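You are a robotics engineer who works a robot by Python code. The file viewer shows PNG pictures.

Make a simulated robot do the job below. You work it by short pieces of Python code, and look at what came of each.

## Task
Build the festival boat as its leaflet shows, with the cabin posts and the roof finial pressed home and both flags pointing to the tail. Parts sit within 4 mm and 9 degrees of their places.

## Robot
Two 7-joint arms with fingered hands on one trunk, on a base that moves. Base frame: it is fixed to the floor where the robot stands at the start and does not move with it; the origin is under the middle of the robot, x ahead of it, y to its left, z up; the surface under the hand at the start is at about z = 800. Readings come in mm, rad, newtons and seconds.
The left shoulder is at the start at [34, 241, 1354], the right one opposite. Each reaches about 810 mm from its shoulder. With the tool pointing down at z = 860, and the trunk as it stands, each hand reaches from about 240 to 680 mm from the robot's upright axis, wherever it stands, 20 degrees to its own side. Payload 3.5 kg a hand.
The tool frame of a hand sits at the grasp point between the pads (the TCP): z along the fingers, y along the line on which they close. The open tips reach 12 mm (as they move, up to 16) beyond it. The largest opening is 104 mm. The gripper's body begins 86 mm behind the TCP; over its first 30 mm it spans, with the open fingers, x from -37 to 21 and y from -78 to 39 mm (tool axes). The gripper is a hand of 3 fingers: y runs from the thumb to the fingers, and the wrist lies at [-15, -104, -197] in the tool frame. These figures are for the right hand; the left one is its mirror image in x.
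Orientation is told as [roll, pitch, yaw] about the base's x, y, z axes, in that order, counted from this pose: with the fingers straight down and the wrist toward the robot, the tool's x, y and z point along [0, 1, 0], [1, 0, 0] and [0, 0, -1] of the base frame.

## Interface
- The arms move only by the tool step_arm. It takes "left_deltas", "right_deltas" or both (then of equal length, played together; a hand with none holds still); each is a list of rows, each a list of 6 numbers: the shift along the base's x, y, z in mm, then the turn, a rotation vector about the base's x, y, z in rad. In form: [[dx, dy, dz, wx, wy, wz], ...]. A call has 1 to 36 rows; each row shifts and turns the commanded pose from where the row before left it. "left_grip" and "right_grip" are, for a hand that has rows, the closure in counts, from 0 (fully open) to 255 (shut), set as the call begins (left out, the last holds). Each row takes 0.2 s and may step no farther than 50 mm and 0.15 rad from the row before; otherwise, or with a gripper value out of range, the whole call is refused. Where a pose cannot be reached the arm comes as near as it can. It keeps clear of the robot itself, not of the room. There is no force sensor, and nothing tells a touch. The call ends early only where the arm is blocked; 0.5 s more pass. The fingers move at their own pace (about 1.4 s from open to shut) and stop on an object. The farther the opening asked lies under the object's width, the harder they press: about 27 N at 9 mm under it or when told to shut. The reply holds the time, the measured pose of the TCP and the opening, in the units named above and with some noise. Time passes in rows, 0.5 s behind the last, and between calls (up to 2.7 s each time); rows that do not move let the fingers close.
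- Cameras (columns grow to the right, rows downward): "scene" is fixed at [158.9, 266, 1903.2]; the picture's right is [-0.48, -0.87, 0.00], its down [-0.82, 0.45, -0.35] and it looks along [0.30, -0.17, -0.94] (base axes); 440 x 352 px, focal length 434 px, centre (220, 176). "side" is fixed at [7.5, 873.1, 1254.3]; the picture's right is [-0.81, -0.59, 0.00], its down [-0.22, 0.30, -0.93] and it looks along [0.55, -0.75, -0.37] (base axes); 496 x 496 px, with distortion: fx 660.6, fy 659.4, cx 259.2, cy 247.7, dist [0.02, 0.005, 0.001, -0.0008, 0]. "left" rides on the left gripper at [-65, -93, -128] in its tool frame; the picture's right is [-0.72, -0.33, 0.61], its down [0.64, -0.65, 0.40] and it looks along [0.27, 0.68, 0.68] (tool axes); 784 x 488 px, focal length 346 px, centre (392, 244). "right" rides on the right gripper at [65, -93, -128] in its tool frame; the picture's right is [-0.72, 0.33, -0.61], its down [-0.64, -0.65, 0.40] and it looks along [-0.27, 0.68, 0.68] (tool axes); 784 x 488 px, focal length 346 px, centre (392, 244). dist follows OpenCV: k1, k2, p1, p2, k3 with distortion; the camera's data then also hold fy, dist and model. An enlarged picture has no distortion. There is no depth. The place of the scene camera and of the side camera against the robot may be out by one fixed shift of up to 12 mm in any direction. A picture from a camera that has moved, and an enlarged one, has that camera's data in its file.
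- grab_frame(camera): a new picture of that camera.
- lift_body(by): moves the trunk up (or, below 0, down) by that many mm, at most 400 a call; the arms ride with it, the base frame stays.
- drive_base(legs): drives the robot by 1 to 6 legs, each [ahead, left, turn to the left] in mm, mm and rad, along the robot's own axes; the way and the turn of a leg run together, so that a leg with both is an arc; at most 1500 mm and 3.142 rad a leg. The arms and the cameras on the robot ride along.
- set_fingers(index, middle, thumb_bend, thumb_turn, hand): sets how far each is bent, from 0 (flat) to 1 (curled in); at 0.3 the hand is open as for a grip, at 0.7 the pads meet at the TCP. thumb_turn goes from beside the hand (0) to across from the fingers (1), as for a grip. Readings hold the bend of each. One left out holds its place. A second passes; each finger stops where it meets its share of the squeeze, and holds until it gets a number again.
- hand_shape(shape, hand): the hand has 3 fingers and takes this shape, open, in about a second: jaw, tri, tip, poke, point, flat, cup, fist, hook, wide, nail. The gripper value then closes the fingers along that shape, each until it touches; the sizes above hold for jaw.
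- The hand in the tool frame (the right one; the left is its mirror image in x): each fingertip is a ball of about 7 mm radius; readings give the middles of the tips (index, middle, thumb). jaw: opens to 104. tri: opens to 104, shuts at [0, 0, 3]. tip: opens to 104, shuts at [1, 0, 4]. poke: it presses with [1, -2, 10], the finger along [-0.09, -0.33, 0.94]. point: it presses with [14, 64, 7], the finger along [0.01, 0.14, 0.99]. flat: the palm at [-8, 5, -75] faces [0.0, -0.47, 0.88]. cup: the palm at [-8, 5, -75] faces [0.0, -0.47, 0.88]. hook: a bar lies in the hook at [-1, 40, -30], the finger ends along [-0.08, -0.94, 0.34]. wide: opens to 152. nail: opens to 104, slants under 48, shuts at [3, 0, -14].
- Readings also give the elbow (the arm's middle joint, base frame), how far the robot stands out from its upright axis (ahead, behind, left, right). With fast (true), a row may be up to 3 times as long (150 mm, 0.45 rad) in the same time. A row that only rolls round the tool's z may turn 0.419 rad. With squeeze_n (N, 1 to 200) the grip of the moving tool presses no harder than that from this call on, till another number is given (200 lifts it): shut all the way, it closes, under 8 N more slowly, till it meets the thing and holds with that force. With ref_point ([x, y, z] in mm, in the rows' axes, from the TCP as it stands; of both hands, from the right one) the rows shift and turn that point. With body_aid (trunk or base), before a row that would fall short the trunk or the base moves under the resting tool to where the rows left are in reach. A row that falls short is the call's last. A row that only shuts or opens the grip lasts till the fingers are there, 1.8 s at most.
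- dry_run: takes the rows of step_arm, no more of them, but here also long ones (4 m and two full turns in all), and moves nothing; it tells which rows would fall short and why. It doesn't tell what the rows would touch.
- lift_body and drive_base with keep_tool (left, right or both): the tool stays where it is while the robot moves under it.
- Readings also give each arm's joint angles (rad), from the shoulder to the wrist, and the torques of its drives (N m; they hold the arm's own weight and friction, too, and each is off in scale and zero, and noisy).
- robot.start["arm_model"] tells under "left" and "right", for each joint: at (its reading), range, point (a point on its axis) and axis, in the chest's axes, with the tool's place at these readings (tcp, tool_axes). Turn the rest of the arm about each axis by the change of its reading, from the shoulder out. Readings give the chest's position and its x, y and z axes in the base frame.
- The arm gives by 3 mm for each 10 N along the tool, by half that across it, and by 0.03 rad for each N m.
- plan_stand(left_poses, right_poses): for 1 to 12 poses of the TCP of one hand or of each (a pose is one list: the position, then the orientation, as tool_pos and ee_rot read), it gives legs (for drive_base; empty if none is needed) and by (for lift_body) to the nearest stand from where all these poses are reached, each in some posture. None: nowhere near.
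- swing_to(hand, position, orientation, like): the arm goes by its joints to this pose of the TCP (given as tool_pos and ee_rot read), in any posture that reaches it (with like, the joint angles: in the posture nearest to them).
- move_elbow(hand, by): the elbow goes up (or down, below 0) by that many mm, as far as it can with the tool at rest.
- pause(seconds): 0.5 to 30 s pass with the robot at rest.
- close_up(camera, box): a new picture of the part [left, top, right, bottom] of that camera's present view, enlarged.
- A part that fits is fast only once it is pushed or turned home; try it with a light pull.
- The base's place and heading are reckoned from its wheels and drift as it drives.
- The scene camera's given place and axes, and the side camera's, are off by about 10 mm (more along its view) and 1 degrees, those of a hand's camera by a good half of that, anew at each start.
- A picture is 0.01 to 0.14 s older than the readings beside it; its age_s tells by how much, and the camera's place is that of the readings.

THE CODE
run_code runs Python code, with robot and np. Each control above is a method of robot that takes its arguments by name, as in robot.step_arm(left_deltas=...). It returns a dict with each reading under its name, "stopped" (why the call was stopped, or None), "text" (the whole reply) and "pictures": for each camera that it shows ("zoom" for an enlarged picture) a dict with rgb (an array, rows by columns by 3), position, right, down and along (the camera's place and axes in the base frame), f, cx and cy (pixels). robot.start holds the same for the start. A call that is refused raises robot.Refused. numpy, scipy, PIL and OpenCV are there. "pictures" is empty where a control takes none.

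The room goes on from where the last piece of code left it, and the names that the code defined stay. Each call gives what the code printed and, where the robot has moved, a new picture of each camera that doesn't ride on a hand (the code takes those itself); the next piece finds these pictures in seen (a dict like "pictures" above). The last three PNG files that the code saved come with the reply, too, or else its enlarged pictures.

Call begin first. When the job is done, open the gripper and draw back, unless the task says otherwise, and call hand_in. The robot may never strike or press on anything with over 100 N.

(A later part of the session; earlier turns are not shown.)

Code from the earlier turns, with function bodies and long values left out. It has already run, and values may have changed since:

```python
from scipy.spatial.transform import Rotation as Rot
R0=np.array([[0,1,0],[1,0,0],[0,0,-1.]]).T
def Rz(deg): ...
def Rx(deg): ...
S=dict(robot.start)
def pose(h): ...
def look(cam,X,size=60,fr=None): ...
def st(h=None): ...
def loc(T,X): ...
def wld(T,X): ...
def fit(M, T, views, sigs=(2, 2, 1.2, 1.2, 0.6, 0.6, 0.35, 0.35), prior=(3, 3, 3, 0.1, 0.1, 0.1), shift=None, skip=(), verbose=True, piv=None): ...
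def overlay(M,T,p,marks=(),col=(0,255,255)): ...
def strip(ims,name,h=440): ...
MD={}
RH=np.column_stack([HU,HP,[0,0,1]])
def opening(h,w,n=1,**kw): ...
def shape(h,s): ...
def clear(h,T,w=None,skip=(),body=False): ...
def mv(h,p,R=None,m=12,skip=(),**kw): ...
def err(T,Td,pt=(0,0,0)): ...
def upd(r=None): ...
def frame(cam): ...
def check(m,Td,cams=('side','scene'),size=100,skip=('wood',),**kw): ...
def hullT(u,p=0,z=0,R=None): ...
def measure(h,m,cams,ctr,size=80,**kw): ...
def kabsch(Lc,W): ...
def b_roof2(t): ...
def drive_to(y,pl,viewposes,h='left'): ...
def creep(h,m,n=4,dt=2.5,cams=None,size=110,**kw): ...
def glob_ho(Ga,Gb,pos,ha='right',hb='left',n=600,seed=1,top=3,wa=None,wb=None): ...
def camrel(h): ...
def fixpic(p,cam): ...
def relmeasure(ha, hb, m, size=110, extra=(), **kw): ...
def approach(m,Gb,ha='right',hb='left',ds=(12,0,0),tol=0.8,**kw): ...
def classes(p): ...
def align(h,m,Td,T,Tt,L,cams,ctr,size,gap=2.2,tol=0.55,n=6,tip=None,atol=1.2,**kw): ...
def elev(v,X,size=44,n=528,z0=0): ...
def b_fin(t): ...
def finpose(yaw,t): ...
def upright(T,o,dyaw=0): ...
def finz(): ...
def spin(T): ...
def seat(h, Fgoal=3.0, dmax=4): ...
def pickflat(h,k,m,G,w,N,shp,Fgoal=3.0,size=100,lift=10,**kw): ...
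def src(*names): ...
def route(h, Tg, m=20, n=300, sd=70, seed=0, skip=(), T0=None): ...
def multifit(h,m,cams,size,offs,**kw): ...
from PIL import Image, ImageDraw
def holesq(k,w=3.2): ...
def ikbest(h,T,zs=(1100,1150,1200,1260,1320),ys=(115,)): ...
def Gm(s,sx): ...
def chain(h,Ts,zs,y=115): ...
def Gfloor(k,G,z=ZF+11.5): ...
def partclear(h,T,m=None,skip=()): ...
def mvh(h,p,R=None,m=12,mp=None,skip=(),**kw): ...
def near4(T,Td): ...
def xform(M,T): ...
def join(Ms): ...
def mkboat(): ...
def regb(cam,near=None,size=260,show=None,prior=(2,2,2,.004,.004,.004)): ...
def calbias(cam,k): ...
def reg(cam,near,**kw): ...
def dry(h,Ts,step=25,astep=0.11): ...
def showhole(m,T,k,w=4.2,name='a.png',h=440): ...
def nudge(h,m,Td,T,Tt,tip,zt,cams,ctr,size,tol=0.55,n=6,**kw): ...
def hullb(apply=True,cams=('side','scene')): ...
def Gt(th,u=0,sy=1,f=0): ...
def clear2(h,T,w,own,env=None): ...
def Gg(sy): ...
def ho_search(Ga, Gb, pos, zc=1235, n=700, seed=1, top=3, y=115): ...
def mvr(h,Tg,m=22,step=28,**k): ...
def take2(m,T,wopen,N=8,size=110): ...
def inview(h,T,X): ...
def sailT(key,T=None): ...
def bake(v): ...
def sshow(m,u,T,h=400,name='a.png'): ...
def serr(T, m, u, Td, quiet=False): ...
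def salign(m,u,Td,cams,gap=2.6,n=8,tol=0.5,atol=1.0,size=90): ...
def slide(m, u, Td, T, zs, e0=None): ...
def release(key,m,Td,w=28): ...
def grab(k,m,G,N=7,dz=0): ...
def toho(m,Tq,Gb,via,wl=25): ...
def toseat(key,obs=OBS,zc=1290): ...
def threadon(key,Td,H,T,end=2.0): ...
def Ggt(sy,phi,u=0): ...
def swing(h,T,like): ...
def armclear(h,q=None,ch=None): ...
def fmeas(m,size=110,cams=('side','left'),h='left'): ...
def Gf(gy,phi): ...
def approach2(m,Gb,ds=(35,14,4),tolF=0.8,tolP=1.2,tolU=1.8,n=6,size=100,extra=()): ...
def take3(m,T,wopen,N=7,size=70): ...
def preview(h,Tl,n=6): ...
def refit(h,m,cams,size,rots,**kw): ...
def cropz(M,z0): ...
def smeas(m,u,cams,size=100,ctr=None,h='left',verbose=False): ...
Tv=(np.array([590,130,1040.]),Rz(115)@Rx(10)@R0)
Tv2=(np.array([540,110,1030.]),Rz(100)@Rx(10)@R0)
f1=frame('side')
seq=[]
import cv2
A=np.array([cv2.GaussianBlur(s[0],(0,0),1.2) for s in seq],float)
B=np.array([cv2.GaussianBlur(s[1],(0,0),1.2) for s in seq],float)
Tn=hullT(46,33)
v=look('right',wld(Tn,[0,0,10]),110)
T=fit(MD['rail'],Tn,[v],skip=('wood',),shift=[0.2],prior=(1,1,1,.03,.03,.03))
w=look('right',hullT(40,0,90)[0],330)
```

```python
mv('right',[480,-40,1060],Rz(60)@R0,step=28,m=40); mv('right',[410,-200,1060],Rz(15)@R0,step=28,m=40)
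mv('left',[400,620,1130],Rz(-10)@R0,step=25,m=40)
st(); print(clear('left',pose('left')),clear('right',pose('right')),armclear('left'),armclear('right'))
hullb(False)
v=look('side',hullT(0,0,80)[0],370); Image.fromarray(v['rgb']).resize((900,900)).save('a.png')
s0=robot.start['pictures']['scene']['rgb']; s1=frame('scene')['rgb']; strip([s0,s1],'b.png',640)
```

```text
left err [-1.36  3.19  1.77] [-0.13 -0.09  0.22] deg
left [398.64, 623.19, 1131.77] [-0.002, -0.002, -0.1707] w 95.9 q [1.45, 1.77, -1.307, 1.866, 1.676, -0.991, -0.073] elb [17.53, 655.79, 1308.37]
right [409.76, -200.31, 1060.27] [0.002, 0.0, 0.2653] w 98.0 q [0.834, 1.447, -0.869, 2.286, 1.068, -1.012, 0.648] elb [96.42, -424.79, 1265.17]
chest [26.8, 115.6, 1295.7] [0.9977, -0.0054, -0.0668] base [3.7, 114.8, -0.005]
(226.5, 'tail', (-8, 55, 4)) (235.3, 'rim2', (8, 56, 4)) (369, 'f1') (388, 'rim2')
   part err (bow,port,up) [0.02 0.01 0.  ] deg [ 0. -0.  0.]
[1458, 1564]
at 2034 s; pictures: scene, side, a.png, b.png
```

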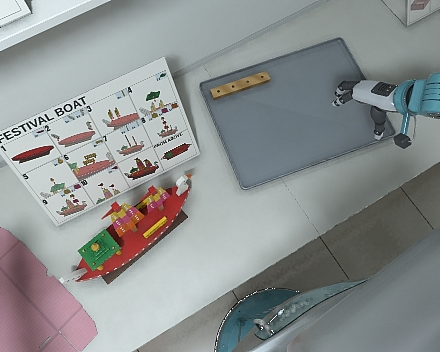

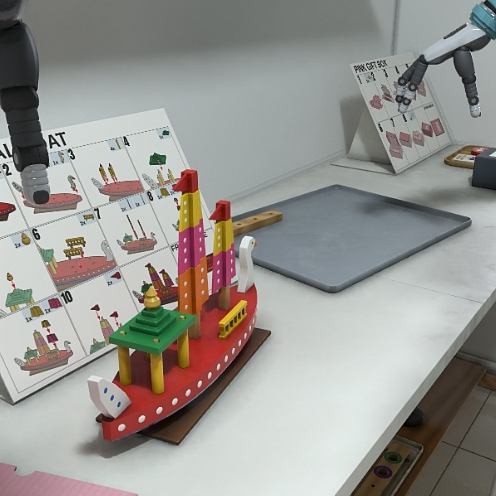

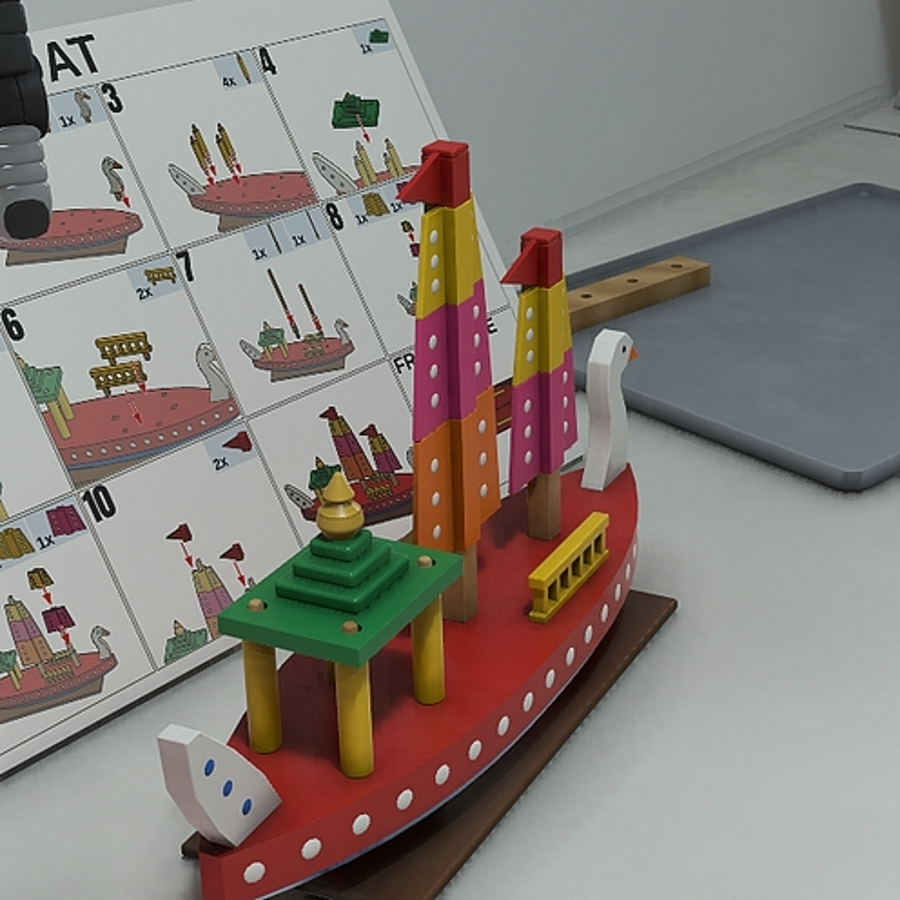

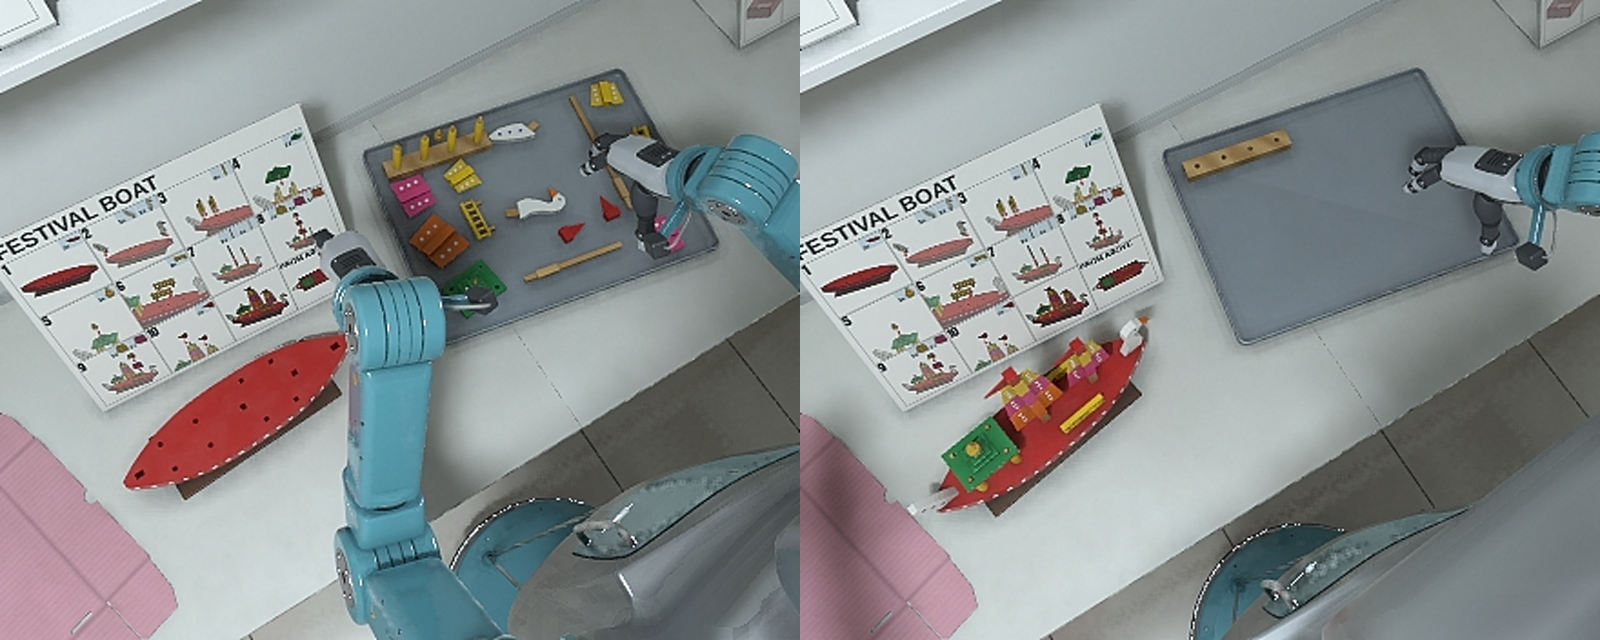

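Request:
hand_in()

```text
Handed in.
```

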